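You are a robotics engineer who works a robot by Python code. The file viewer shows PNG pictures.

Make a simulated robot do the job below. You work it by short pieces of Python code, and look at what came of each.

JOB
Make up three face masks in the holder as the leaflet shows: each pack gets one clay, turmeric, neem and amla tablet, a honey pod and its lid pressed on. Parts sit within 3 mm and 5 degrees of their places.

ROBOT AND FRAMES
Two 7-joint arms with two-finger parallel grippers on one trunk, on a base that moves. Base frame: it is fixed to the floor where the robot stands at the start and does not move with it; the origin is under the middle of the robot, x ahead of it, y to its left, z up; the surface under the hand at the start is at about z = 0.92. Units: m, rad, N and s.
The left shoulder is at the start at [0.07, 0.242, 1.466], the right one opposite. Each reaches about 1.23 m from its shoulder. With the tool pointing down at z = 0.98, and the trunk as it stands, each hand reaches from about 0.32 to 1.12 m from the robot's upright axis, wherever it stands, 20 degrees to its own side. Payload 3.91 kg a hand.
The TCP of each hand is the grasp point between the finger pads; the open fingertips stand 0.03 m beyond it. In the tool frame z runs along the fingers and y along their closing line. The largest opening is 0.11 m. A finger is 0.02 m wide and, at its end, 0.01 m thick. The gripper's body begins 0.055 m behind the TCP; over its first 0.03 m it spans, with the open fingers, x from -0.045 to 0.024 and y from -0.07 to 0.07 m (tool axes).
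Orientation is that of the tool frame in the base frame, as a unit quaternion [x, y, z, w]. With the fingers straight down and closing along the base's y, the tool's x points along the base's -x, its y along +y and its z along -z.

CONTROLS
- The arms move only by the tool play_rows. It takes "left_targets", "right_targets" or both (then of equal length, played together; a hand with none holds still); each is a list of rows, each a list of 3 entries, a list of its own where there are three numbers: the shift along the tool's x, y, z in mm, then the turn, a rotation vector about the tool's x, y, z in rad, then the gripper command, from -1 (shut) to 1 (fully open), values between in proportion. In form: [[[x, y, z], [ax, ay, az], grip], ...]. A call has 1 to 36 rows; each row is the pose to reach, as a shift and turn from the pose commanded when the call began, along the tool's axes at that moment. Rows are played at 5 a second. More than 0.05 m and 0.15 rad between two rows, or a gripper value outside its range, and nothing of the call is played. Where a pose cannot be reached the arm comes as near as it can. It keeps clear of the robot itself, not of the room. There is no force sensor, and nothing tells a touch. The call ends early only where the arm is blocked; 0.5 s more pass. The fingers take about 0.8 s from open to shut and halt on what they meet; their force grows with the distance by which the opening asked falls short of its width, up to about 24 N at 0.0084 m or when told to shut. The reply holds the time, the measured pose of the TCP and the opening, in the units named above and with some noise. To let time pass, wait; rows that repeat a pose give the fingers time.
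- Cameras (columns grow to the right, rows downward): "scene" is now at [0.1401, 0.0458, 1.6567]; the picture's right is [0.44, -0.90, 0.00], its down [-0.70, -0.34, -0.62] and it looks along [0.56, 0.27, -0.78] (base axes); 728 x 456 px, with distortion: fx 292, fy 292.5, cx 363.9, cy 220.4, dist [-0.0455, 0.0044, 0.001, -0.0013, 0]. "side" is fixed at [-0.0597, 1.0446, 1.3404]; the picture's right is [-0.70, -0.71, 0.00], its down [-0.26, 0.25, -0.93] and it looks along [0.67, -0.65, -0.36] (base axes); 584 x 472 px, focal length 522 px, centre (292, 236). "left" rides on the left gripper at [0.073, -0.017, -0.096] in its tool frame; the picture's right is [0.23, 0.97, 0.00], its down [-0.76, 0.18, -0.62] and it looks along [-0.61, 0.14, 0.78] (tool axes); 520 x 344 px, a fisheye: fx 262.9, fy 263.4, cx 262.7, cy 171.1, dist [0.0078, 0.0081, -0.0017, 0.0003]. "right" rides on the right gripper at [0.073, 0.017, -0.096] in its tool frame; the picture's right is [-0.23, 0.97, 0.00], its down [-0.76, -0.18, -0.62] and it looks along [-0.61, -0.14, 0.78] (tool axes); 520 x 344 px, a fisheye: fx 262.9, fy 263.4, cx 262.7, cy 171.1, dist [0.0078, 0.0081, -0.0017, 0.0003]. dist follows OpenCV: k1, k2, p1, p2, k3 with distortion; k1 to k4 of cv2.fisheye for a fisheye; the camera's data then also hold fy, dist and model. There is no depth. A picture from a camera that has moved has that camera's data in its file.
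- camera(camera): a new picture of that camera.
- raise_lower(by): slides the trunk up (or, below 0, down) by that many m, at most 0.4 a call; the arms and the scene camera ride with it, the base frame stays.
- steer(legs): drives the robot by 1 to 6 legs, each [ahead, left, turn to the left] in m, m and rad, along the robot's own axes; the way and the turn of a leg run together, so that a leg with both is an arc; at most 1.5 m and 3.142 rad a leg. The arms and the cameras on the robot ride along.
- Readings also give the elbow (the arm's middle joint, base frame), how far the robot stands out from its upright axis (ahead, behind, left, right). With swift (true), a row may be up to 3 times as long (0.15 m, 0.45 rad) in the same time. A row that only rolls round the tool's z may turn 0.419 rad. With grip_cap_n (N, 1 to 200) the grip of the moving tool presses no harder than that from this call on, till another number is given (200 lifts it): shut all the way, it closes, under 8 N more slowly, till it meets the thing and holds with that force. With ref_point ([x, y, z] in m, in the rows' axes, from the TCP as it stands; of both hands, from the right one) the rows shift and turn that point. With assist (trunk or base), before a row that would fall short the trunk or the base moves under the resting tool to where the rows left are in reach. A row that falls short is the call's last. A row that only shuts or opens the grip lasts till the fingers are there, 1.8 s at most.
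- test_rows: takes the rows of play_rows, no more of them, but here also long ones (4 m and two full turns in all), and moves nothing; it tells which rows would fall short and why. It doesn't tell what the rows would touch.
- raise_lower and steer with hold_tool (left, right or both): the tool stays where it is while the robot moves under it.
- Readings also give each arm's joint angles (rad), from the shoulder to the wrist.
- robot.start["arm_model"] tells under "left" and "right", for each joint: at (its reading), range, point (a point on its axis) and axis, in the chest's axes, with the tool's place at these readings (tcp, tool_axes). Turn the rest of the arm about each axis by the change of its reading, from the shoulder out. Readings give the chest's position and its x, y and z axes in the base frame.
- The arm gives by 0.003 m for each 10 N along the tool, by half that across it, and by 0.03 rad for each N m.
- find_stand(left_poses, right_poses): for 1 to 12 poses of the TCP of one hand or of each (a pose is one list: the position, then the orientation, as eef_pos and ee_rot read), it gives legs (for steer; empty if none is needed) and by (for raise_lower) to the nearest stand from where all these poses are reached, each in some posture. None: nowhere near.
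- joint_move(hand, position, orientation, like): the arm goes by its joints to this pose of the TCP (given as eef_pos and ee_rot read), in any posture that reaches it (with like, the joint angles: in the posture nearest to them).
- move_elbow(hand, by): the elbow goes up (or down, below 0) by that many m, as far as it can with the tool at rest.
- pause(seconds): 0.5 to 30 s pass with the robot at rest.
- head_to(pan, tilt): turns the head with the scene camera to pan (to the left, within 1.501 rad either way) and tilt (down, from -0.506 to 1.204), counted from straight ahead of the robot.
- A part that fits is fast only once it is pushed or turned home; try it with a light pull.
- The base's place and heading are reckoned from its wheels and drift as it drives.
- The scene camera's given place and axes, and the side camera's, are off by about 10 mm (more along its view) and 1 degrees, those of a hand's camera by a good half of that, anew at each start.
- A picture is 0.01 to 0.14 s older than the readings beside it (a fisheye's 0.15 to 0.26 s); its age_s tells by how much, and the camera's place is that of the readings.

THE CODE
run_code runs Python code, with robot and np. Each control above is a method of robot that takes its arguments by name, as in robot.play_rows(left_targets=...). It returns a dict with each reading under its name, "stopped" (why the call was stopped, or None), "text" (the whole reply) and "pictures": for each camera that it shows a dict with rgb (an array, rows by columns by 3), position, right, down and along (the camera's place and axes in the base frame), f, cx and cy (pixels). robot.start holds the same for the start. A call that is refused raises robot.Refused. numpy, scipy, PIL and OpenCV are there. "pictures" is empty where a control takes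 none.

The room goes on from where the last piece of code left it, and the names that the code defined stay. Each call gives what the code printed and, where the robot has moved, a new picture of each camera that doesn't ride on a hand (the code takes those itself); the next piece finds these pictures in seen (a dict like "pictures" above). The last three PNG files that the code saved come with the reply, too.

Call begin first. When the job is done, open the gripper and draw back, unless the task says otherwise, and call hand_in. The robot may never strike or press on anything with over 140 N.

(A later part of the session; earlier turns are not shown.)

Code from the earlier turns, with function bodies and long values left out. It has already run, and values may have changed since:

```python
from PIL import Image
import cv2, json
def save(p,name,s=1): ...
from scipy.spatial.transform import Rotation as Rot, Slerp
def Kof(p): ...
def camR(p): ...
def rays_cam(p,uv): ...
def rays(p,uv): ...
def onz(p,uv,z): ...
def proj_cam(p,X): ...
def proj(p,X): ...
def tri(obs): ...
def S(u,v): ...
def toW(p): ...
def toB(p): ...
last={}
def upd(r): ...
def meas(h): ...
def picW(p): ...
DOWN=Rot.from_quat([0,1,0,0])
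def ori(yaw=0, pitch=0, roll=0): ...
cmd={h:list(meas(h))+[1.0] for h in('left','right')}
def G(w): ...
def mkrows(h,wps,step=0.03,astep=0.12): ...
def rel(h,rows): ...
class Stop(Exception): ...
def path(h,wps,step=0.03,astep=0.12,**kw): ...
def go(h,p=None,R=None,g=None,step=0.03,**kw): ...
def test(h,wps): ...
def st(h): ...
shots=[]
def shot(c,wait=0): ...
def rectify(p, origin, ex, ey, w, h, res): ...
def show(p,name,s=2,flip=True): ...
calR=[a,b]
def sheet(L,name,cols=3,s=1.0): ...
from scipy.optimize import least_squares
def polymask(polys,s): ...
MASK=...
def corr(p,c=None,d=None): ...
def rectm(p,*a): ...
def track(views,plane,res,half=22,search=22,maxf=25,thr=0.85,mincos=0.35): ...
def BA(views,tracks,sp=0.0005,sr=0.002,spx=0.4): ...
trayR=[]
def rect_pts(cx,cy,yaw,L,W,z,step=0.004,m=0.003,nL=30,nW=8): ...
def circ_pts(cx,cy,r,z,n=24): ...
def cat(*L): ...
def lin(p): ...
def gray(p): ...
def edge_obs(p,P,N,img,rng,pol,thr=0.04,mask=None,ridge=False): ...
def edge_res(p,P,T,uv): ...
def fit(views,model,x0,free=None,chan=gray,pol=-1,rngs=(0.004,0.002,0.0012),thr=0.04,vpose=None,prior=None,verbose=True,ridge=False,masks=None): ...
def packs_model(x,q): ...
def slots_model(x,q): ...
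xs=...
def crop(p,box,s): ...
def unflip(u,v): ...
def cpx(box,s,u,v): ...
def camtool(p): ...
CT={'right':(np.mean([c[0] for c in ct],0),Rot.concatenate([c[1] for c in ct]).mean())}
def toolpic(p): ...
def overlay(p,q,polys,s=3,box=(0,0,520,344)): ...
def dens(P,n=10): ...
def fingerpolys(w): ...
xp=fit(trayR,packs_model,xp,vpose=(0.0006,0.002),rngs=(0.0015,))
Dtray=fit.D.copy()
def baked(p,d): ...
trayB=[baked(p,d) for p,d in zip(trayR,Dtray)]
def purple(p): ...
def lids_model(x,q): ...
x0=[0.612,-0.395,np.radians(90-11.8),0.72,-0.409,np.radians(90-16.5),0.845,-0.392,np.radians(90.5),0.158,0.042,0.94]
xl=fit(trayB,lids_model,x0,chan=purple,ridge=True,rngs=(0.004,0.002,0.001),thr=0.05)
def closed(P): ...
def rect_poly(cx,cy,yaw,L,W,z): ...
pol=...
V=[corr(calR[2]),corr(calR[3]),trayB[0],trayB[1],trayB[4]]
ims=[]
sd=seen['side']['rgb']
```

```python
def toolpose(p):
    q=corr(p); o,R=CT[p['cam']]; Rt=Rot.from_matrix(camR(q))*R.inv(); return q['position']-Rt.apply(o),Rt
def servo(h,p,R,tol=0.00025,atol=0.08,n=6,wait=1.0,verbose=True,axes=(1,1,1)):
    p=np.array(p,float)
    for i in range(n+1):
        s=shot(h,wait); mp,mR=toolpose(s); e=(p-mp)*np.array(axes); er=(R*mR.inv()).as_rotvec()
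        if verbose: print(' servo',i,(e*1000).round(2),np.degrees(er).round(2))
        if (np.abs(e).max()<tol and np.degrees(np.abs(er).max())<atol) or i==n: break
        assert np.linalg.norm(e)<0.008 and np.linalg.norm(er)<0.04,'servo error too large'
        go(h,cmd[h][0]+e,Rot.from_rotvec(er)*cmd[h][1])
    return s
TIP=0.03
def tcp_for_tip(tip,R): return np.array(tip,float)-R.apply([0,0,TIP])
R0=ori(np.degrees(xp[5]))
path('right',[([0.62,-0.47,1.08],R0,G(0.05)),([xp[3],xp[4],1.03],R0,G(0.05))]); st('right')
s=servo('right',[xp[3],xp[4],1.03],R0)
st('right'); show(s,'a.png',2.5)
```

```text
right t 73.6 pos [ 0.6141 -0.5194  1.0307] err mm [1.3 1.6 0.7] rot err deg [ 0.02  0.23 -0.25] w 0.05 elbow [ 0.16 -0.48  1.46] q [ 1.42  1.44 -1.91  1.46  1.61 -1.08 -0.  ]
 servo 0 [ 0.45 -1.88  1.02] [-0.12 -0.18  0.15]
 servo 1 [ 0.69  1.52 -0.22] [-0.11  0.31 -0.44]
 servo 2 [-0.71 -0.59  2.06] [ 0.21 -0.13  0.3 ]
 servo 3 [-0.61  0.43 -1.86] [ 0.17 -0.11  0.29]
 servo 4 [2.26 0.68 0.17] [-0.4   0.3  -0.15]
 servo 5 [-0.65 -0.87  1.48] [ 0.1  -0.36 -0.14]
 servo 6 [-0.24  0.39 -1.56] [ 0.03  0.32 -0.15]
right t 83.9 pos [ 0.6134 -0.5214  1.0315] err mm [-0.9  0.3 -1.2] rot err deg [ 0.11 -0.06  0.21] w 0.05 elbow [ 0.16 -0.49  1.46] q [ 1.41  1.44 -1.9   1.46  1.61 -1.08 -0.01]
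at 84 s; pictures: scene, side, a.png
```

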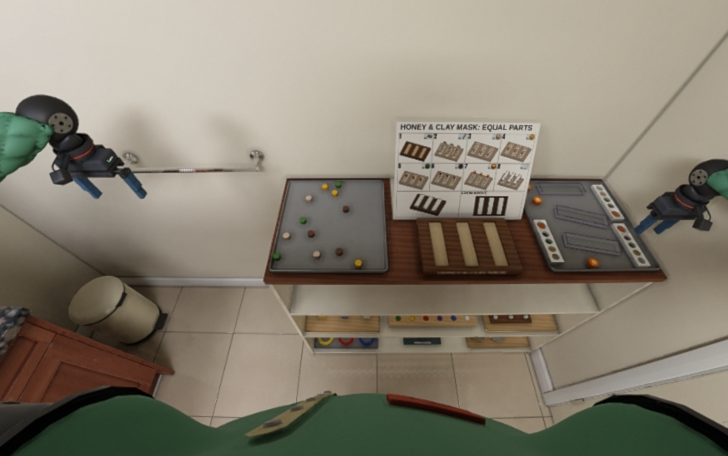

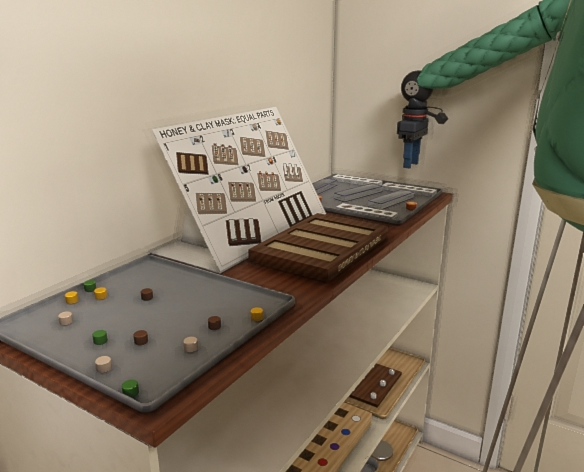

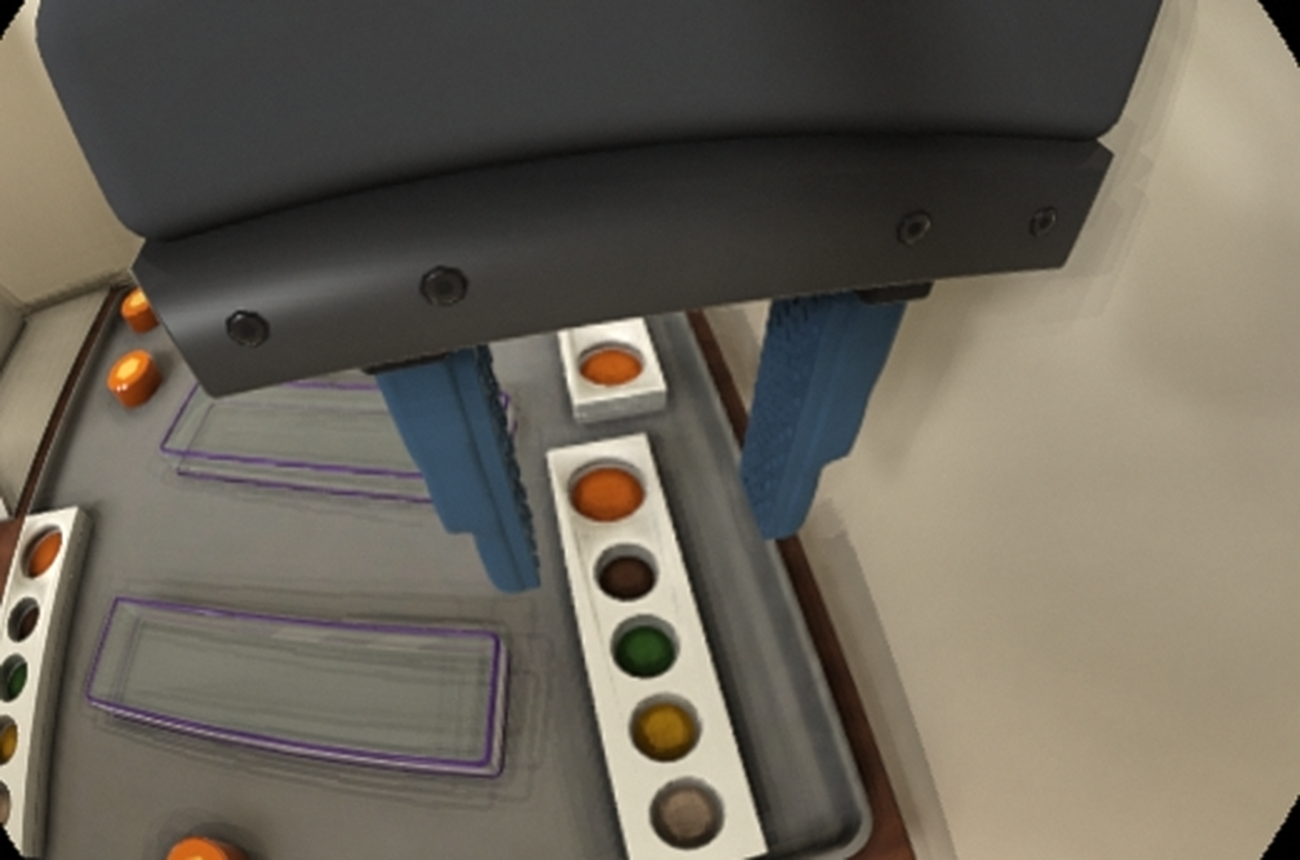

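```python
def obs(h,wait):
    s=shot(h,wait); mp,mR=toolpose(s); return mp,mR,s
def pr(h,mp,mR,ref,tag=''):
    print(tag,'cmd',((cmd[h][0]-ref[0])*1000).round(2),'meas',((mp-ref[0])*1000).round(2),'rot',np.degrees((mR*ref[1].inv()).as_rotvec()).round(2),np.array(last[h+'_joint angles']),np.array(last['chest position']))
ref=(cmd['right'][0].copy(),cmd['right'][1])
for i in range(4):
    mp,mR,s=obs('right',1.0); pr('right',mp,mR,ref,'hold')
for i in range(3):
    go('right'); mp,mR,s=obs('right',1.0); pr('right',mp,mR,ref,'null')
for d in [0.3]*5+[-0.3]*5:
    go('right',cmd['right'][0]+[0,d/1000,0]); mp,mR,s=obs('right',1.0); pr('right',mp,mR,ref,'y')
for d in [0.5]*4+[-0.5]*4:
    go('right',cmd['right'][0]+[0,0,d/1000]); mp,mR,s=obs('right',1.0); pr('right',mp,mR,ref,'z')
```

```text
hold cmd [0. 0. 0.] meas [-1.16  0.41 -1.2 ] rot [ 0.11 -0.14  0.14] [ 1.414  1.443 -1.902  1.457  1.606 -1.077 -0.009] [-0.0098  0.42    1.4842]
hold cmd [0. 0. 0.] meas [-1.16  0.41 -1.2 ] rot [ 0.11 -0.14  0.14] [ 1.414  1.443 -1.902  1.457  1.606 -1.077 -0.009] [-0.0098  0.42    1.4842]
hold cmd [0. 0. 0.] meas [-1.16  0.41 -1.2 ] rot [ 0.11 -0.14  0.14] [ 1.414  1.443 -1.902  1.457  1.606 -1.077 -0.009] [-0.0098  0.42    1.4842]
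hold cmd [0. 0. 0.] meas [-1.16  0.41 -1.2 ] rot [ 0.11 -0.14  0.14] [ 1.414  1.443 -1.902  1.457  1.606 -1.077 -0.009] [-0.0098  0.42    1.4842]
null cmd [0. 0. 0.] meas [-1.16  0.41 -1.2 ] rot [ 0.11 -0.14  0.14] [ 1.414  1.443 -1.902  1.457  1.606 -1.077 -0.009] [-0.0098  0.42    1.4842]
null cmd [0. 0. 0.] meas [-1.16  0.41 -1.2 ] rot [ 0.11 -0.14  0.14] [ 1.414  1.443 -1.902  1.457  1.606 -1.077 -0.009] [-0.0098  0.42    1.4842]
null cmd [0. 0. 0.] meas [-1.16  0.41 -1.2 ] rot [ 0.11 -0.14  0.14] [ 1.414  1.443 -1.902  1.457  1.606 -1.077 -0.009] [-0.0098  0.42    1.4842]
y cmd [0.  0.3 0. ] meas [-1.    0.68 -1.  ] rot [ 0.11 -0.14  0.14] [ 1.414  1.443 -1.902  1.459  1.606 -1.077 -0.009] [-0.0098  0.42    1.4842]
y cmd [0.  0.6 0. ] meas [-0.57  1.57 -1.53] rot [ 0.04 -0.02  0.16] [ 1.415  1.443 -1.902  1.459  1.606 -1.077 -0.007] [-0.0098  0.42    1.4842]
y cmd [0.  0.9 0. ] meas [-0.66  1.59 -1.53] rot [ 0.04 -0.02  0.16] [ 1.415  1.443 -1.902  1.459  1.606 -1.077 -0.007] [-0.0098  0.42    1.4842]
y cmd [0.  1.2 0. ] meas [-0.66  1.59 -1.53] rot [ 0.04 -0.02  0.16] [ 1.415  1.443 -1.902  1.459  1.606 -1.077 -0.007] [-0.0098  0.42    1.4842]
y cmd [0.  1.5 0. ] meas [-0.66  1.59 -1.53] rot [ 0.04 -0.02  0.16] [ 1.415  1.443 -1.902  1.459  1.606 -1.077 -0.007] [-0.0098  0.42    1.4842]
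y cmd [0.  1.2 0. ] meas [-0.66  1.59 -1.53] rot [ 0.04 -0.02  0.16] [ 1.415  1.443 -1.902  1.459  1.606 -1.077 -0.007] [-0.0098  0.42    1.4842]
y cmd [0.  0.9 0. ] meas [-0.66  1.59 -1.53] rot [ 0.04 -0.02  0.16] [ 1.415  1.443 -1.902  1.459  1.606 -1.077 -0.007] [-0.0098  0.42    1.4842]
y cmd [0.  0.6 0. ] meas [-0.66  1.59 -1.53] rot [ 0.04 -0.02  0.16] [ 1.415  1.443 -1.902  1.459  1.606 -1.077 -0.007] [-0.0098  0.42    1.4842]
y cmd [0.  0.3 0. ] meas [-0.63  1.36 -1.74] rot [ 0.08 -0.03  0.24] [ 1.414  1.443 -1.901  1.457  1.606 -1.077 -0.009] [-0.0098  0.42    1.4842]
y cmd [0. 0. 0.] meas [-0.65  1.26 -1.74] rot [ 0.08 -0.03  0.24] [ 1.414  1.443 -1.901  1.457  1.606 -1.077 -0.009] [-0.0098  0.42    1.4842]
z cmd [0.  0.  0.5] meas [-0.65  1.26 -1.74] rot [ 0.08 -0.03  0.24] [ 1.414  1.443 -1.901  1.457  1.606 -1.077 -0.009] [-0.0098  0.42    1.4842]
z cmd [0. 0. 1.] meas [-0.65  1.26 -1.74] rot [ 0.08 -0.03  0.24] [ 1.414  1.443 -1.901  1.457  1.606 -1.077 -0.009] [-0.0098  0.42    1.4842]
z cmd [0.  0.  1.5] meas [-0.35  1.1  -0.12] rot [ 0.05 -0.04  0.2 ] [ 1.415  1.445 -1.901  1.459  1.606 -1.079 -0.009] [-0.0099  0.42    1.4842]
z cmd [0. 0. 2.] meas [-0.25  1.08 -0.12] rot [ 0.05 -0.04  0.2 ] [ 1.415  1.445 -1.901  1.459  1.606 -1.079 -0.009] [-0.0098  0.42    1.4842]
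z cmd [0.  0.  1.5] meas [-0.25  1.08 -0.12] rot [ 0.05 -0.04  0.2 ] [ 1.415  1.445 -1.901  1.459  1.606 -1.079 -0.009] [-0.0098  0.42    1.4842]
z cmd [0. 0. 1.] meas [-0.38 -1.36 -1.42] rot [ 0.02 -0.03  0.16] [ 1.414  1.443 -1.901  1.456  1.607 -1.077 -0.01 ] [-0.0098  0.42    1.4842]
z cmd [0.  0.  0.5] meas [-0.38 -1.36 -1.52] rot [ 0.02 -0.03  0.16] [ 1.414  1.443 -1.901  1.456  1.607 -1.077 -0.01 ] [-0.0098  0.42    1.4842]
z cmd [0. 0. 0.] meas [-0.38 -1.36 -1.52] rot [ 0.02 -0.03  0.16] [ 1.414  1.443 -1.901  1.456  1.607 -1.077 -0.01 ] [-0.0098  0.42    1.4842]
at 116 s; pictures: scene, side
```

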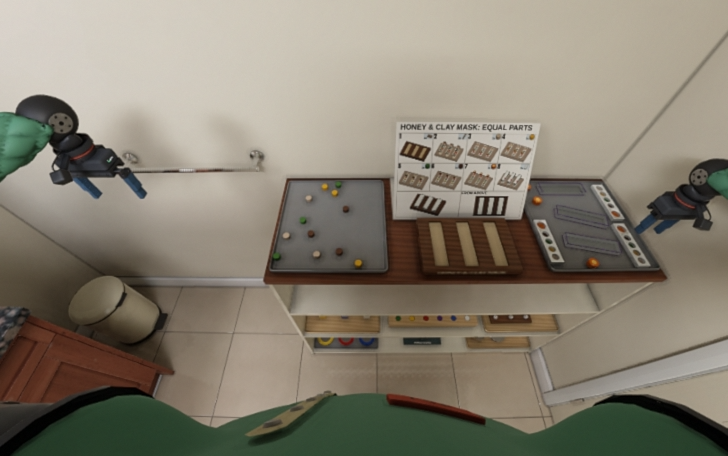

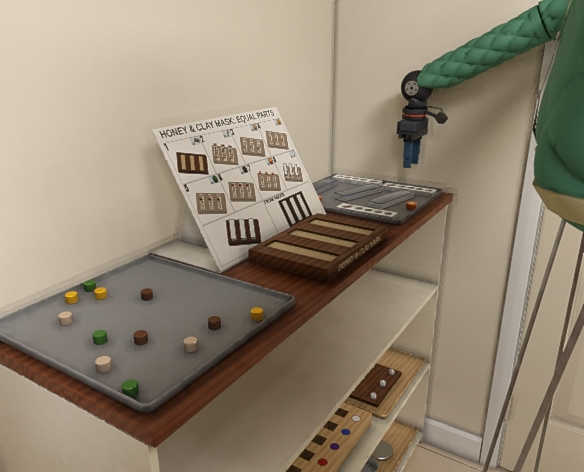

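```python
T=shots[-25:]
refp=corr(T[0]); print(T[0]['cmd'][0])
def flow_pose(p0,q0,p1,z=0.935):
    # track strong features from p0 to p1, return mean world shift of camera assuming pure translation + small rotation
    g0=cv2.cvtColor(p0['rgb'],cv2.COLOR_RGB2GRAY); g1=cv2.cvtColor(p1['rgb'],cv2.COLOR_RGB2GRAY)
    m=np.zeros_like(g0); m[343-340:343-165,519-300:519-215]=255; m[343-320:343-235,519-205:519-5]=255
    F=cv2.goodFeaturesToTrack(g0,60,0.02,6,mask=m)
    F1,ok,_=cv2.calcOpticalFlowPyrLK(g0,g1,F,None,winSize=(13,13),maxLevel=1)
    X=onz(q0,F.reshape(-1,2),z); uv=F1.reshape(-1,2)
    q=dict(q0); q['cam']='x'
    s=least_squares(lambda d:np.r_[(proj(corr(q,None,d),X)-uv).ravel(),d[3:]*20],np.zeros(6),loss='soft_l1',f_scale=0.2,x_scale=0.001)
    d=s.x; tip=q0['position']+Rot.from_rotvec(d[3:]).apply(np.array([0.613,-0.521,0.93])-q0['position'])+d[:3]-np.array([0.613,-0.521,0.93])
    return tip,d[3:]
m0=toolpose(T[0])[0]
for p in T:
    d,rv=flow_pose(T[0],refp,p)
    print('cmd',((p['cmd'][0]-ref[0])*1000).round(2),'read',((toolpose(p)[0]-m0)*1000).round(2),'vision',(d*1000).round(2),np.degrees(rv).round(2))
```

```text
[ 0.6143 -0.5217  1.0327]
cmd [0. 0. 0.] read [0. 0. 0.] vision [0. 0. 0.] [0. 0. 0.]
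cmd [0. 0. 0.] read [0. 0. 0.] vision [0.01 0.   0.01] [-0.01 -0.06  0.01]
cmd [0. 0. 0.] read [0. 0. 0.] vision [-0.08 -0.05  0.08] [ 0.02  0.45 -0.03]
cmd [0. 0. 0.] read [0. 0. 0.] vision [-0. -0. -0.] [-0.01 -0.02  0.  ]
cmd [0. 0. 0.] read [0. 0. 0.] vision [-0.   -0.02 -0.01] [ 0.01  0.15 -0.01]
cmd [0. 0. 0.] read [0. 0. 0.] vision [-0.05 -0.04  0.03] [ 0.02  0.34 -0.02]
cmd [0. 0. 0.] read [0. 0. 0.] vision [-0.   -0.01 -0.03] [ 0.02  0.12 -0.01]
cmd [0.  0.3 0. ] read [0.16 0.27 0.2 ] vision [0.06 0.25 0.15] [ 0.04  0.39 -0.05]
cmd [0.  0.6 0. ] read [ 0.59  1.16 -0.33] vision [0.12 0.58 0.53] [-0.02  0.48 -0.07]
cmd [0.  0.9 0. ] read [ 0.5   1.18 -0.33] vision [0.06 0.52 0.45] [ 0.01  0.69 -0.1 ]
cmd [0.  1.2 0. ] read [ 0.5   1.18 -0.33] vision [0.28 0.64 0.34] [-0.03  0.04 -0.01]
cmd [0.  1.5 0. ] read [ 0.5   1.18 -0.33] vision [0.12 0.59 0.52] [-0.02  0.46 -0.08]
cmd [0.  1.2 0. ] read [ 0.5   1.18 -0.33] vision [0.22 0.63 0.44] [-0.04  0.15 -0.03]
cmd [0.  0.9 0. ] read [ 0.5   1.18 -0.33] vision [0.14 0.57 0.42] [ 0.    0.42 -0.07]
cmd [0.  0.6 0. ] read [ 0.5   1.18 -0.33] vision [0.13 0.57 0.43] [-0.01  0.41 -0.07]
cmd [0.  0.3 0. ] read [ 0.53  0.95 -0.54] vision [ 0.29 -0.16  0.43] [ 0.03  0.51 -0.05]
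cmd [0. 0. 0.] read [ 0.51  0.85 -0.54] vision [ 0.37 -0.11  0.44] [-0.    0.02  0.01]
cmd [0.  0.  0.5] read [ 0.51  0.85 -0.54] vision [ 0.36 -0.16  0.36] [ 0.04  0.31 -0.01]
cmd [0. 0. 1.] read [ 0.51  0.85 -0.54] vision [ 0.41 -0.11  0.21] [ 0.05  0.12 -0.  ]
cmd [0.  0.  1.5] read [0.81 0.68 1.08] vision [0.44 0.19 1.38] [ 0.03  0.08 -0.02]
cmd [0. 0. 2.] read [0.91 0.67 1.08] vision [0.45 0.19 1.43] [ 0.04  0.33 -0.04]
cmd [0.  0.  1.5] read [0.91 0.67 1.08] vision [0.43 0.15 1.42] [ 0.06  0.64 -0.06]
cmd [0. 0. 1.] read [ 0.78 -1.77 -0.22] vision [ 0.53 -0.48  1.13] [-0.09  0.27 -0.03]
cmd [0.  0.  0.5] read [ 0.78 -1.77 -0.32] vision [ 0.46 -0.56  0.81] [-0.    0.5  -0.05]
cmd [0. 0. 0.] read [ 0.78 -1.77 -0.32] vision [ 0.54 -0.47  0.93] [-0.06  0.25 -0.03]
at 116 s; pictures: none, as the robot has not moved
```

```python
def body_mask(cam):
    if cam=='right': return polymask([[(30,0),(55,110),(130,270),(215,400),(1070,270),(1115,150),(1160,0)]],2.5)
    return BODYL
def box_pts(x0,x1,y0,y1,z0,z1): return np.array([[x,y,z] for x in np.linspace(x0,x1,3) for y in np.linspace(y0,y1,3) for z in np.linspace(z0,z1,5)])
def mask_for(p,extra=(),er=5):
    m=body_mask(p['cam']).copy(); q=toolpic(p); w=p['w']; fm=np.full_like(m,255)
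    bs=[]
    for s in(1,-1):
        bs+=[box_pts(-.0105,.0105,s*(w/2-0.0003),s*(w/2+.0105),0.005,0.0305),box_pts(-.0125,.0125,s*(w/2-0.0003),s*(w/2+.017),-0.05,0.012),box_pts(-.02,.02,s*(w/2-0.002),s*(w/2+.018),-0.06,-0.047)]
    for B in bs+list(extra): cv2.fillConvexPoly(fm,cv2.convexHull(np.round(proj(q,B)).astype(np.int32)),0)
    return np.minimum(m,cv2.erode(fm,np.ones((er,er),np.uint8)))
def xf(m,pos,R):
    return (R.apply(m[0])+pos,R.apply(m[1]),R.apply(m[2]))+tuple(m[3:])
def wpol(m,pol): return tuple(m[:3])+(np.full(len(m[0]),pol),)
def pack_local(g):
    L,W,r1,r2=g[:4]
    return cat(wpol(rect_pts(0,0,0,L,W,0),-1),*[wpol(circ_pts(g[4+i],0,r1 if i<4 else r2,0,20),1) for i in range(5)])
def packs_model2(x,q): return cat(*[xf(pack_local(x[10:]),[x[3*i],x[3*i+1],x[9]],Rot.from_euler('z',x[3*i+2]+(np.pi if i==2 else 0))) for i in range(3)])
x0=np.r_[xp[:9],xp[11],xp[9],xp[10],0.0105,0.013,-0.0595,-0.0325,-0.0055,0.0215,0.0545]
hov=shots[-1]
vs=trayR+[hov]
xp2=fit(vs,packs_model2,x0,vpose=(0.0007,0.0015),rngs=(0.003,0.0015,0.001),masks=[mask_for(p) for p in vs])
print(xp2); PG=xp2[10:].copy()
def tp(p):
    q=toolpic(p); q['cam']=p['cam']+'_t'; return q
def pose6(x): return np.array(x[:3]),Rot.from_rotvec(x[3:6])
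def fit_tool(p,local,pos,R,prior=(0.01,0.01,0.005,0.02,0.02,0.05),rngs=(0.004,0.002,0.001),mask=None,**kw):
    # pose of an object in the tool frame; rotation increments about the object's axes
    m=mask_for(p) if mask is None else mask
    def model(x,q):
        Rx=R*Rot.from_rotvec(x[3:6]); ps=np.array(x[:3])
        loc=local(Rx.inv().apply(q['position']-ps)) if callable(local) else local
        return xf(loc,ps,Rx)
    x=fit([tp(p)],model,np.r_[pos,0,0,0],prior=prior,rngs=rngs,masks=[m],**kw)
    return x[:3],R*Rot.from_rotvec(x[3:6])
def w2t(p,pos,R):
    t,Rt=toolpose(p); return Rt.inv().apply(np.array(pos)-t),Rt.inv()*R
def t2w(p,pos,R):
    t,Rt=toolpose(p); return t+Rt.apply(pos),Rt*R
def eul(R): return R.as_euler('xyz',degrees=True).round(2)
def drawpts(p,q,P,s=3,box=(0,0,520,344),im=None,col=(255,0,0)):
    im=crop(p,box,s).copy() if im is None else im
    uv=proj(q,P); u=(519-uv[:,0]-box[0]+0.5)*s-0.5; v=(343-uv[:,1]-box[1]+0.5)*s-0.5
    for a,b in zip(u,v):
        if abs(a)<5000 and abs(b)<5000: cv2.circle(im,(int(a*16),int(b*16)),20,col,-1,cv2.LINE_AA,4)
    return im
pp,pR=fit_tool(hov,pack_local(PG),*w2t(hov,[xp2[3],xp2[4],xp2[9]],Rot.from_euler('z',xp2[5])))
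print(pp,eul(DOWN*pR),t2w(hov,pp,pR)[0])
im=drawpts(hov,tp(hov),xf(pack_local(PG),pp,pR)[0]); mm=cv2.resize(mask_for(hov)[::-1,::-1],None,fx=3,fy=3); im[mm<128]//=2
Image.fromarray(im).save('a.png')
```

```text
n [331, 415, 210, 256, 214, 271] med px 0.13
[ 0.6261 -0.2592  0.0064  0.6127 -0.5213  0.0073  0.7879 -0.5339  0.0063  0.9348  0.1553  0.0385  0.0108  0.0144 -0.0599 -0.0327 -0.0056  0.0216
  0.0562]
n [161] med px 0.13
[0.0012 0.0014 0.0971] [ 0.03  0.34 -0.2 ] [ 0.613  -0.5219  0.934 ]
at 116 s; pictures: a.png
```

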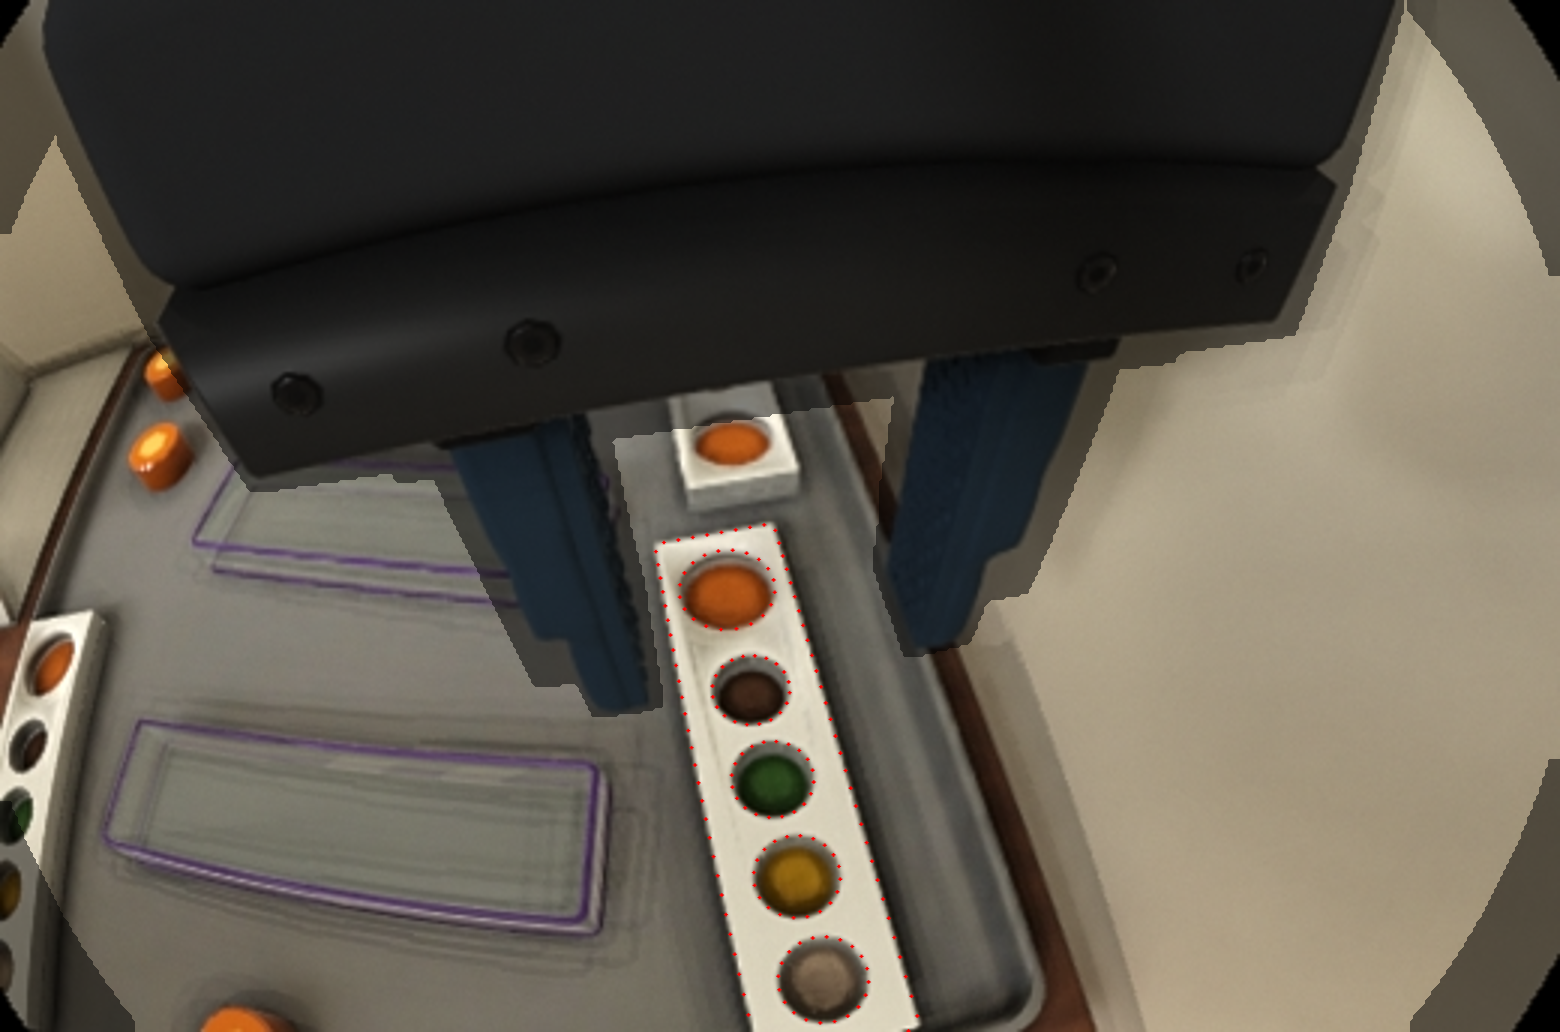

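```python
PL=pack_local(PG)
def see_pack(h,wpos,wyaw,wait=1.0,**kw):
    s=shot(h,wait); pp,pR=fit_tool(s,PL,*w2t(s,wpos,Rot.from_euler('z',wyaw)),**kw)
    print('pack in tool mm',(pp*1000).round(2),'rot',eul(DOWN*pR),'world',t2w(s,pp,pR)[0]); return s,pp,pR
R0=ori(np.degrees(xp2[5]))
go('right',[xp2[3],xp2[4],0.972],R0,step=0.015)
s,pp,pR=see_pack('right',[xp2[3],xp2[4],xp2[9]],xp2[5])
d=toolpose(s)[1].apply(pp-[0,0,0.024]); print(d)
go('right',cmd['right'][0]+d,step=0.004)
s,pp,pR=see_pack('right',[xp2[3],xp2[4],xp2[9]],xp2[5]); st('right')
show(s,'a.png',2.5)
```

```text
n [148] med px 0.2
pack in tool mm [-0.34  0.78 35.48] rot [ 0.28 -0.05 -0.15] world [ 0.6133 -0.5189  0.9351]
[ 0.0004  0.0008 -0.0115]
n [134] med px 0.26
pack in tool mm [-0.2   0.04 24.3 ] rot [ 0.35 -0.01 -0.18] world [ 0.6136 -0.5202  0.9355]
right t 120.0 pos [ 0.6121 -0.5193  0.9613] err mm [-1.   1.3  0.8] rot err deg [-0.02 -0.23  0.19] w 0.05 elbow [ 0.19 -0.47  1.44] q [ 1.3   1.38 -1.91  1.38  1.64 -0.96 -0.02]
at 120 s; pictures: scene, side, a.png
```

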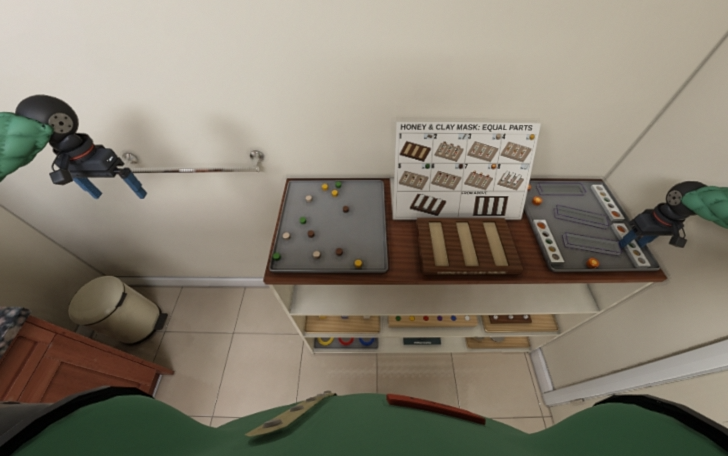

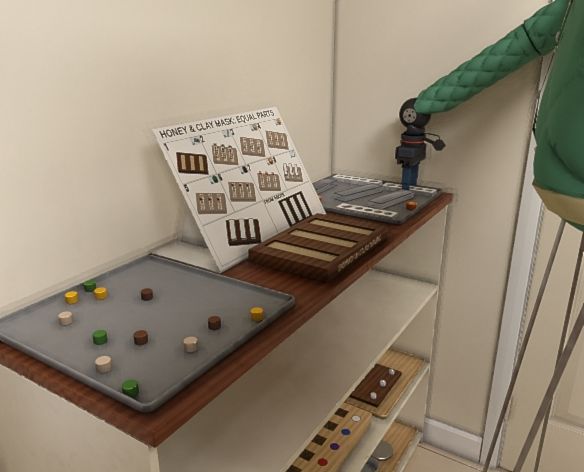

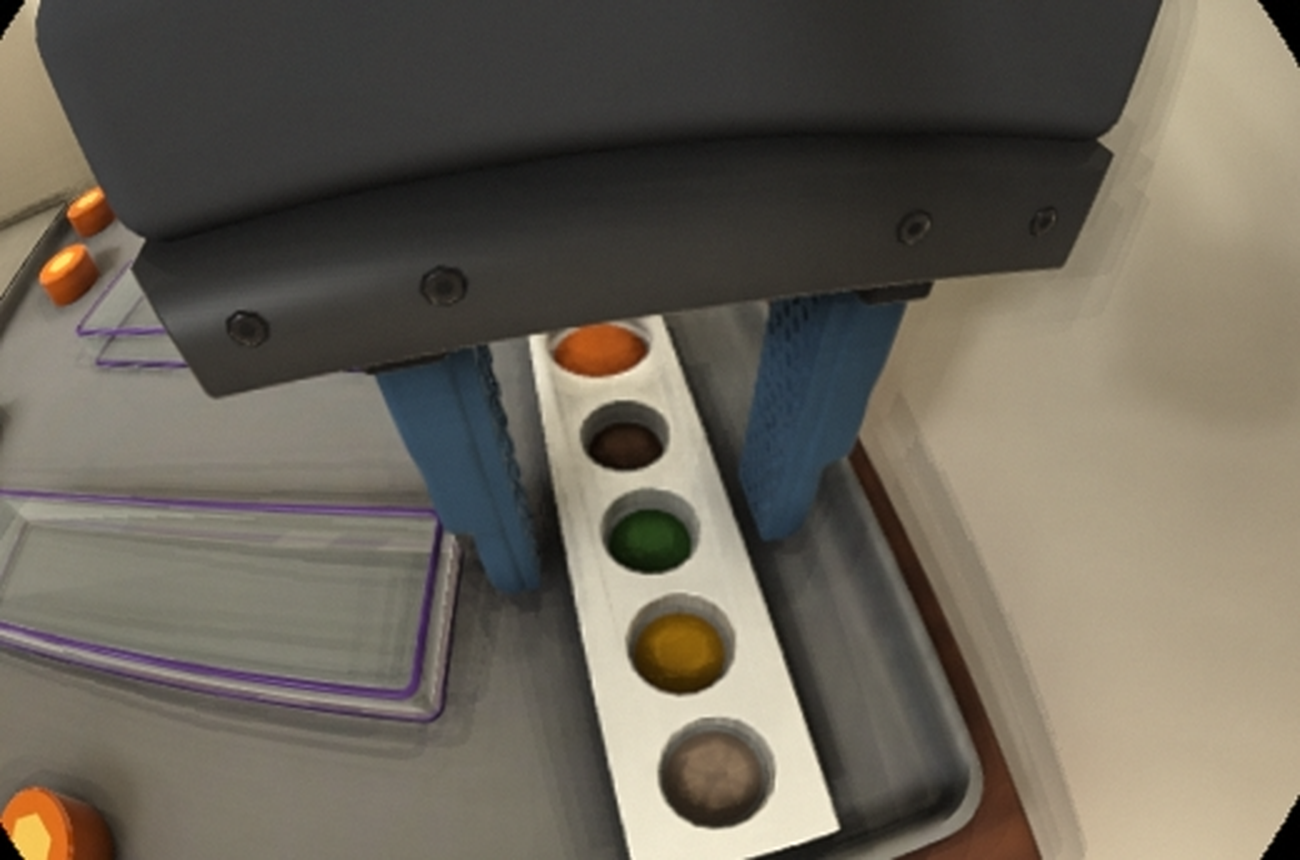

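```python
def grip(h,g,cap=None):
    kw={} if cap is None else dict(grip_cap_n=cap)
    r=path(h,[(None,None,g),(None,None,g),(None,None,g)],**kw); return last[h+'_width']
print(grip('right',-1,12))
s=shot('right',0.5); pp,pR=fit_tool(s,PL,pp,pR); print(pp*1000,eul(DOWN*pR),s['w'])
path('right',[(cmd['right'][0]+[0,0,0.015],None,None,0.005),(cmd['right'][0]+[0,0.02,0.07],None,None,0.015)])
s=shot('right',1.0); pp,pR=fit_tool(s,PL,pp,pR); print(pp*1000,eul(DOWN*pR),s['w'])
show(s,'a.png',2.5)
```

```text
0.0377
n [118] med px 0.28
[-0.1232  0.235  24.6016] [ 0.19 -0.13 -0.14] 0.0377
n [117] med px 0.29
[-0.1364  0.2783 24.6917] [ 0.18 -0.2  -0.12] 0.0377
at 125 s; pictures: scene, side, a.png
```

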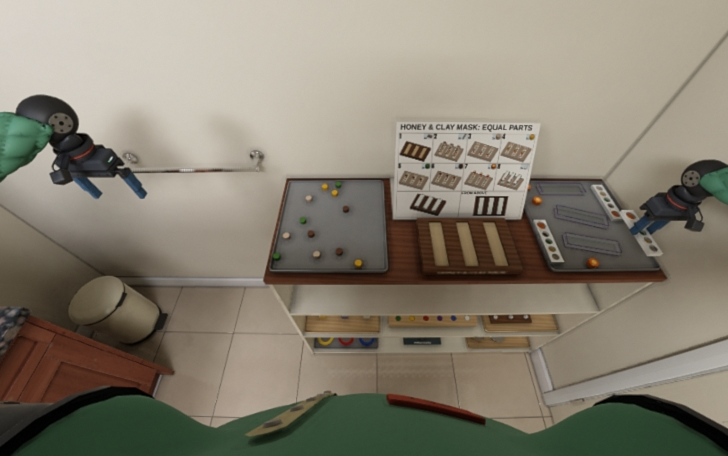

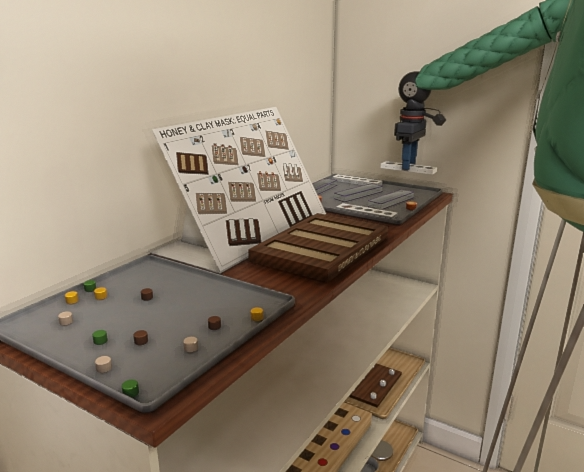

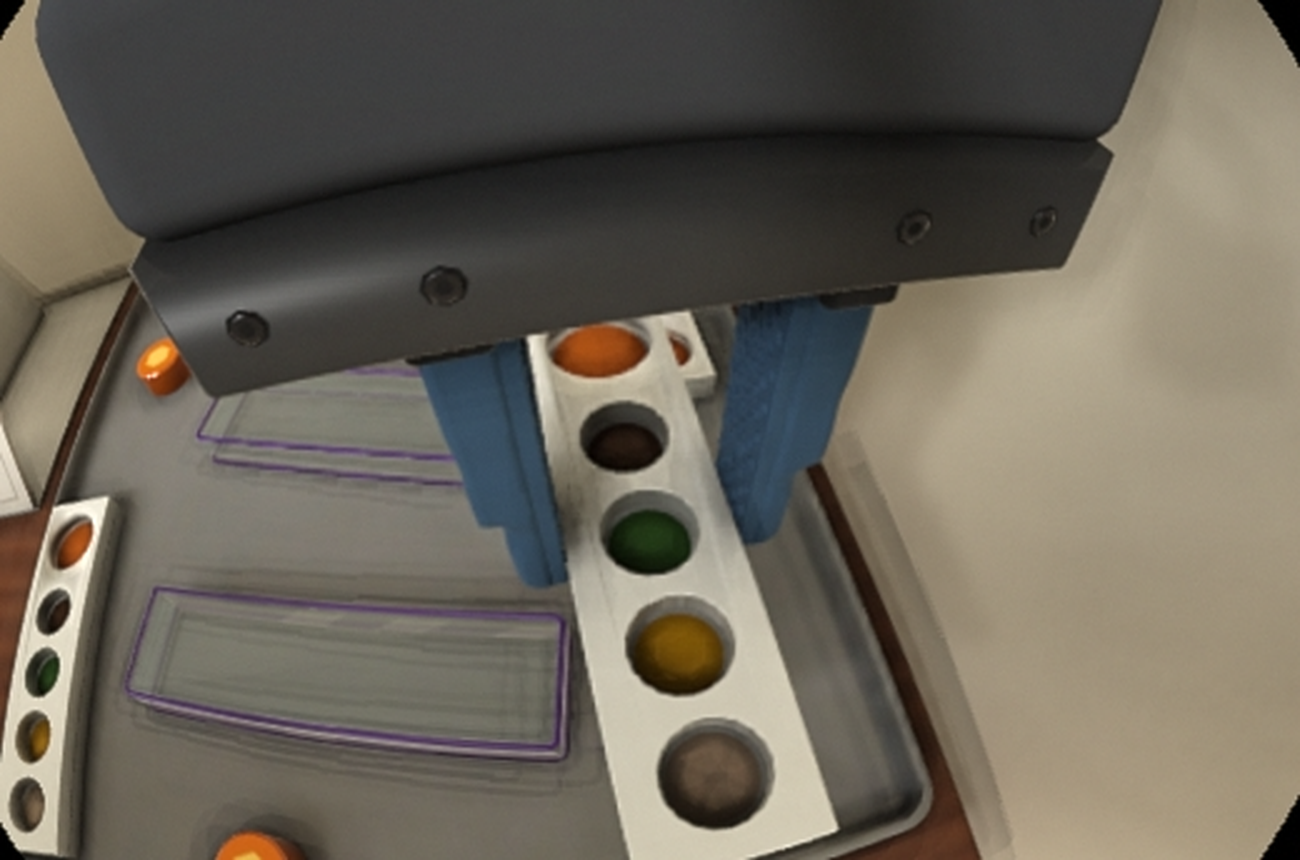

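```python
HX=xs.copy(); print(HX)
def slot_xy(k): return np.array([HX[0]-k*HX[3]*np.sin(HX[2]),HX[1]+k*HX[3]*np.cos(HX[2])])
def slots_local(ks):
    def f(cam):
        out=[]
        for k in ks:
            P,N,T=rect_pts(0,k*HX[3],0,HX[4],HX[5],0); far=((cam-P)*N).sum(1)<0; P[far,2]=HX[7]-HX[6]; out.append((P,N,T))
        return cat(*out)
    return f
def held_box(pp,pR,L,W,z0,z1): return pR.apply(box_pts(-L/2,L/2,-W/2,W/2,z0,z1))+pp
def see_holder(s,ks,extra=(),**kw):
    return fit_tool(s,slots_local(ks),*w2t(s,[HX[0],HX[1],HX[6]],Rot.from_euler('z',HX[2])),mask=mask_for(s,extra),prior=(0.003,0.003,0.003,0.01,0.01,0.02),rngs=(0.003,0.0015,0.001),**kw)
def relto(a,b): return b[1].inv().apply(a[0]-b[0]),b[1].inv()*a[1]
def tool_for(inh,wpos,wR):
    R=wR*inh[1].inv(); return np.array(wpos)-R.apply(inh[0]),R
inh=(pp,pR)
tpos,tR=tool_for(inh,np.r_[slot_xy(0),HX[6]+0.012+0.012],Rot.from_euler('z',HX[2]))
path('right',[([tpos[0],-0.2,1.03],tR,None),([tpos[0],tpos[1],1.03],None,None),(tpos,None,None,0.01)],step=0.025)
s=shot('right',1.5); inh=fit_tool(s,PL,*inh)
hb=held_box(*inh,0.156,0.039,-0.012,0)
hp=see_holder(s,[1,0,-1],[hb]); rp=relto(inh,hp); print('pack in holder',rp[0]*1000,eul(rp[1]),'holder world',t2w(s,*hp)[0])
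im=drawpts(s,tp(s),xf(PL,*inh)[0]); im=drawpts(s,tp(s),xf(slots_local([1,0,-1])(hp[1].inv().apply(CT['right'][0]-hp[0])),*hp)[0],im=im,col=(0,0,255))
Image.fromarray(im).save('a.png')
```

```text
[ 0.6099 -0.0011  0.0041  0.0855  0.1545  0.0383  0.9431  0.9406]
n [118] med px 0.25
n [108] med px 0.11
pack in holder [ 0.5866  1.1089 22.7969] [-0.    0.41  0.19] holder world [0.61   0.0001 0.9435]
at 132 s; pictures: scene, side, a.png
```

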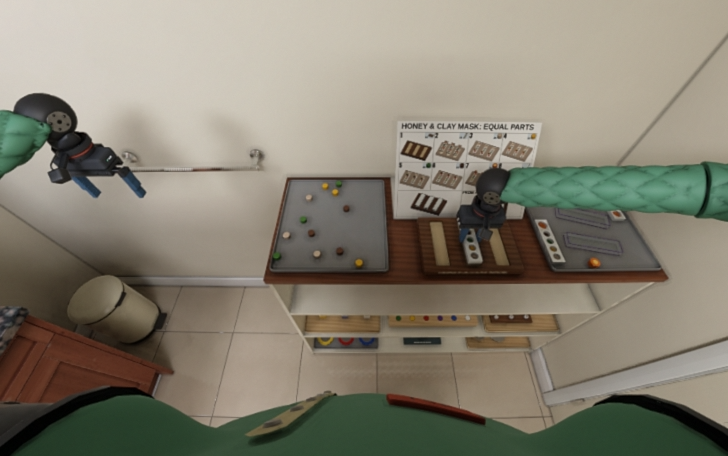

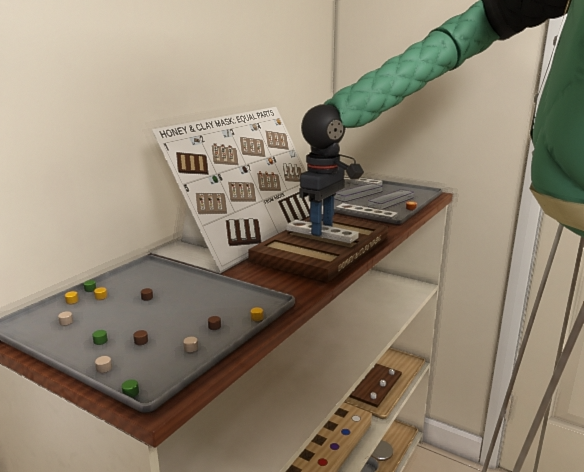

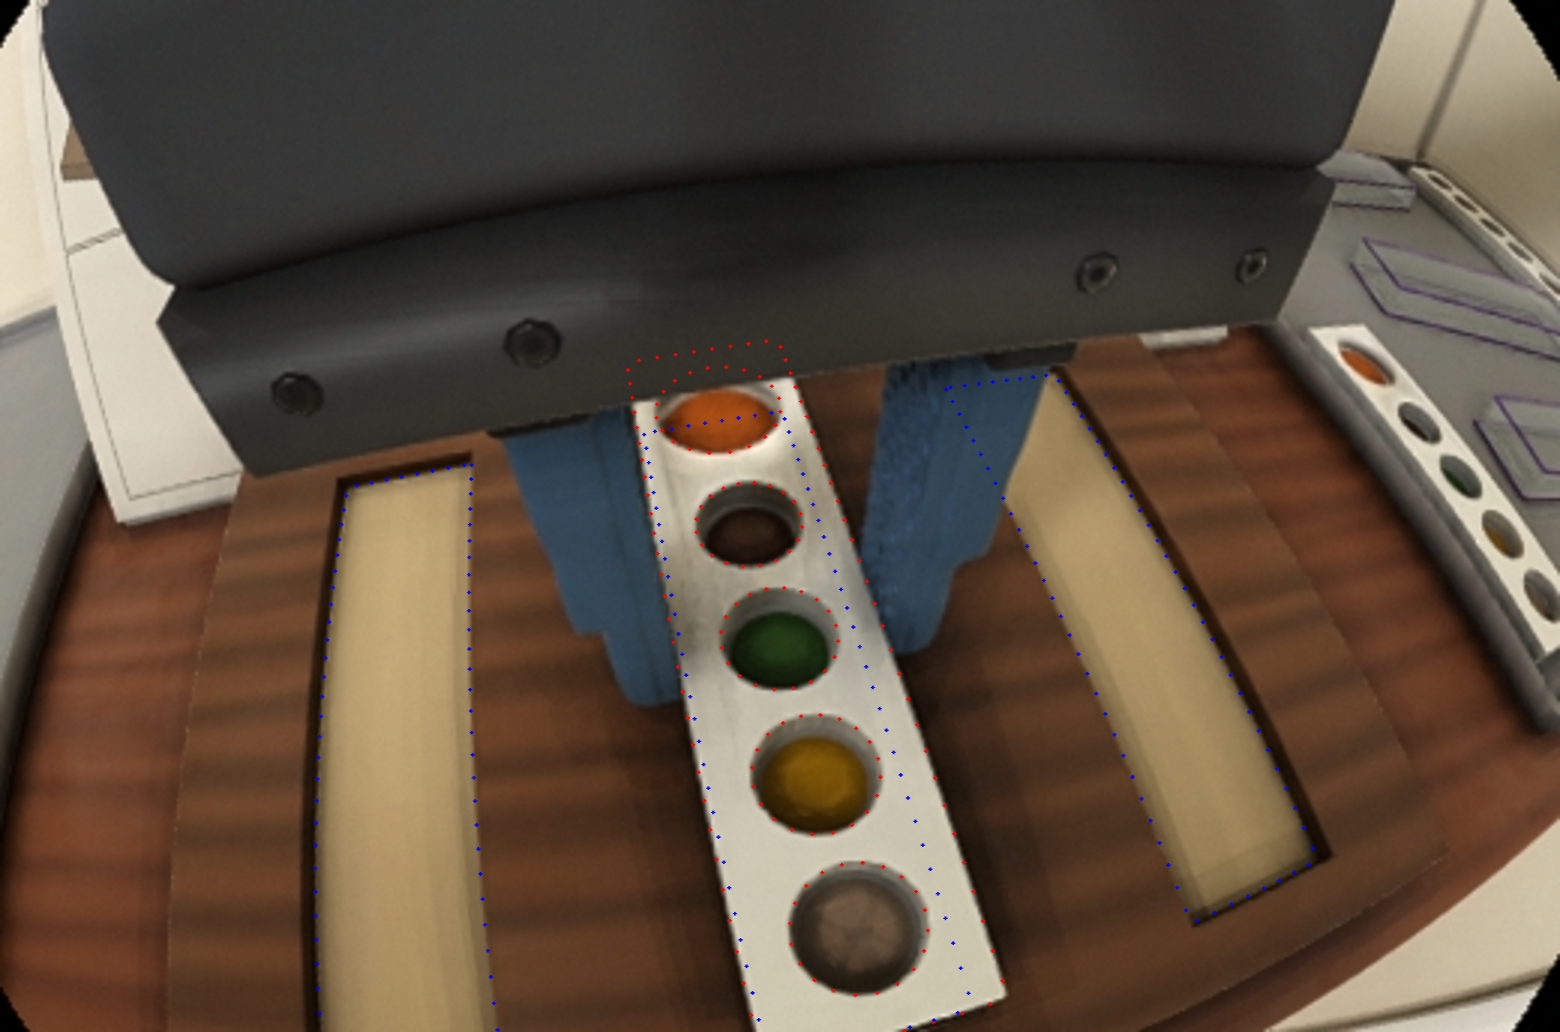

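```python
def pack_rel(k,ks,wait=1.0,extra=()):
    global inh,s,hp
    s=shot('right',wait); inh=fit_tool(s,PL,*inh,verbose=False)
    hp=see_holder(s,ks,[held_box(*inh,0.156,0.039,-0.012,0)]+list(extra),verbose=False); rp=relto(inh,hp); rp=(rp[0]-[0,k*HX[3],0],rp[1])
    print('pack-slot mm',(rp[0]*1000).round(2),eul(rp[1]),'inh',(inh[0]*1000).round(2),eul(DOWN*inh[1]),'n',fit.n,'cmd z',cmd['right'][0][2].round(4),'meas z',toolpose(s)[0][2].round(4))
    return rp
def nudge(h,dp,drot=(0,0,0),step=0.003,pivot=None):
    dR=Rot.from_rotvec(drot); p=cmd[h][0]
    piv=p+cmd[h][1].apply([0,0,0.03]) if pivot is None else pivot
    go(h,piv+dR.apply(p-piv)+np.array(dp),dR*cmd[h][1],step=step)
nudge('right',[-rp[0][0],-rp[0][1],0.0145-rp[0][2]],-rp[1].as_rotvec()*0.8)
rp=pack_rel(0,[1,-1])
```

```text
pack-slot mm [-1.15 -0.05 13.77] [-0.11 -0.   -0.13] inh [-0.18  0.21 24.68] [-0.   -0.07 -0.09] n [102] cmd z 0.9835 meas z 0.9833
at 134 s; pictures: scene, side
```

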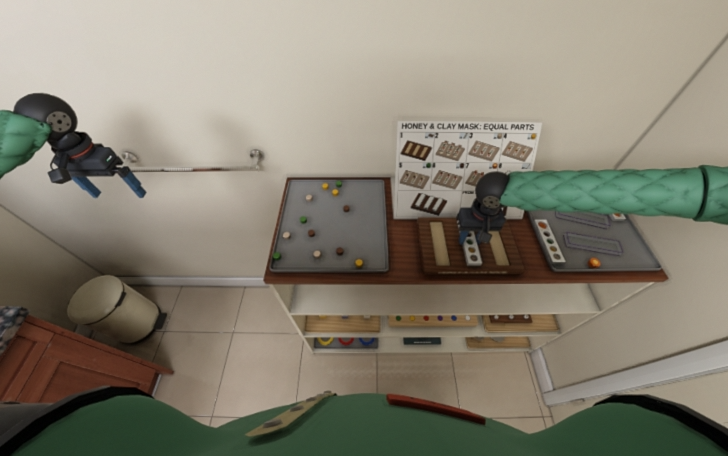

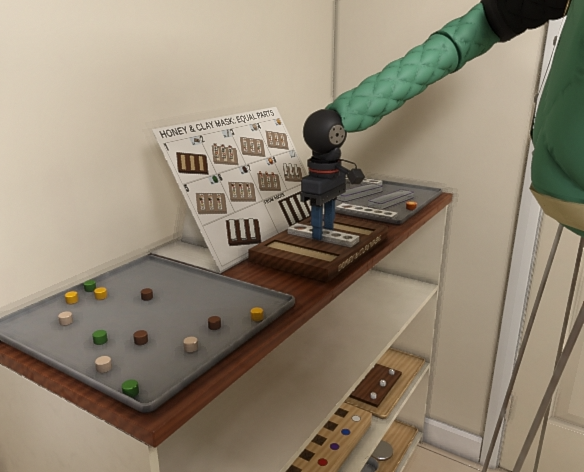

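```python
nudge('right',[0.001,0,-0.001]); rp=pack_rel(0,[1,-1])
nudge('right',[-rp[0][0]*0.6,-rp[0][1]*0.6,-0.002]); rp=pack_rel(0,[1,-1])
nudge('right',[0,0,-0.0015]); rp=pack_rel(0,[1,-1])
show(s,'a.png',2.5)
```

```text
pack-slot mm [ 0.02 -0.1  12.63] [-0.09  0.04 -0.14] inh [-0.16  0.2  24.66] [-0.01 -0.05 -0.1 ] n [103] cmd z 0.9825 meas z 0.9811
pack-slot mm [ 0.1  -0.03 10.96] [-0.11 -0.07 -0.15] inh [-0.18  0.19 24.68] [ 0.01 -0.11 -0.1 ] n [102] cmd z 0.9805 meas z 0.9799
pack-slot mm [-0.54  0.07 10.02] [-0.15 -0.12 -0.21] inh [-0.18  0.19 24.68] [-0.08 -0.12 -0.11] n [101] cmd z 0.979 meas z 0.9786
at 139 s; pictures: scene, side, a.png
```

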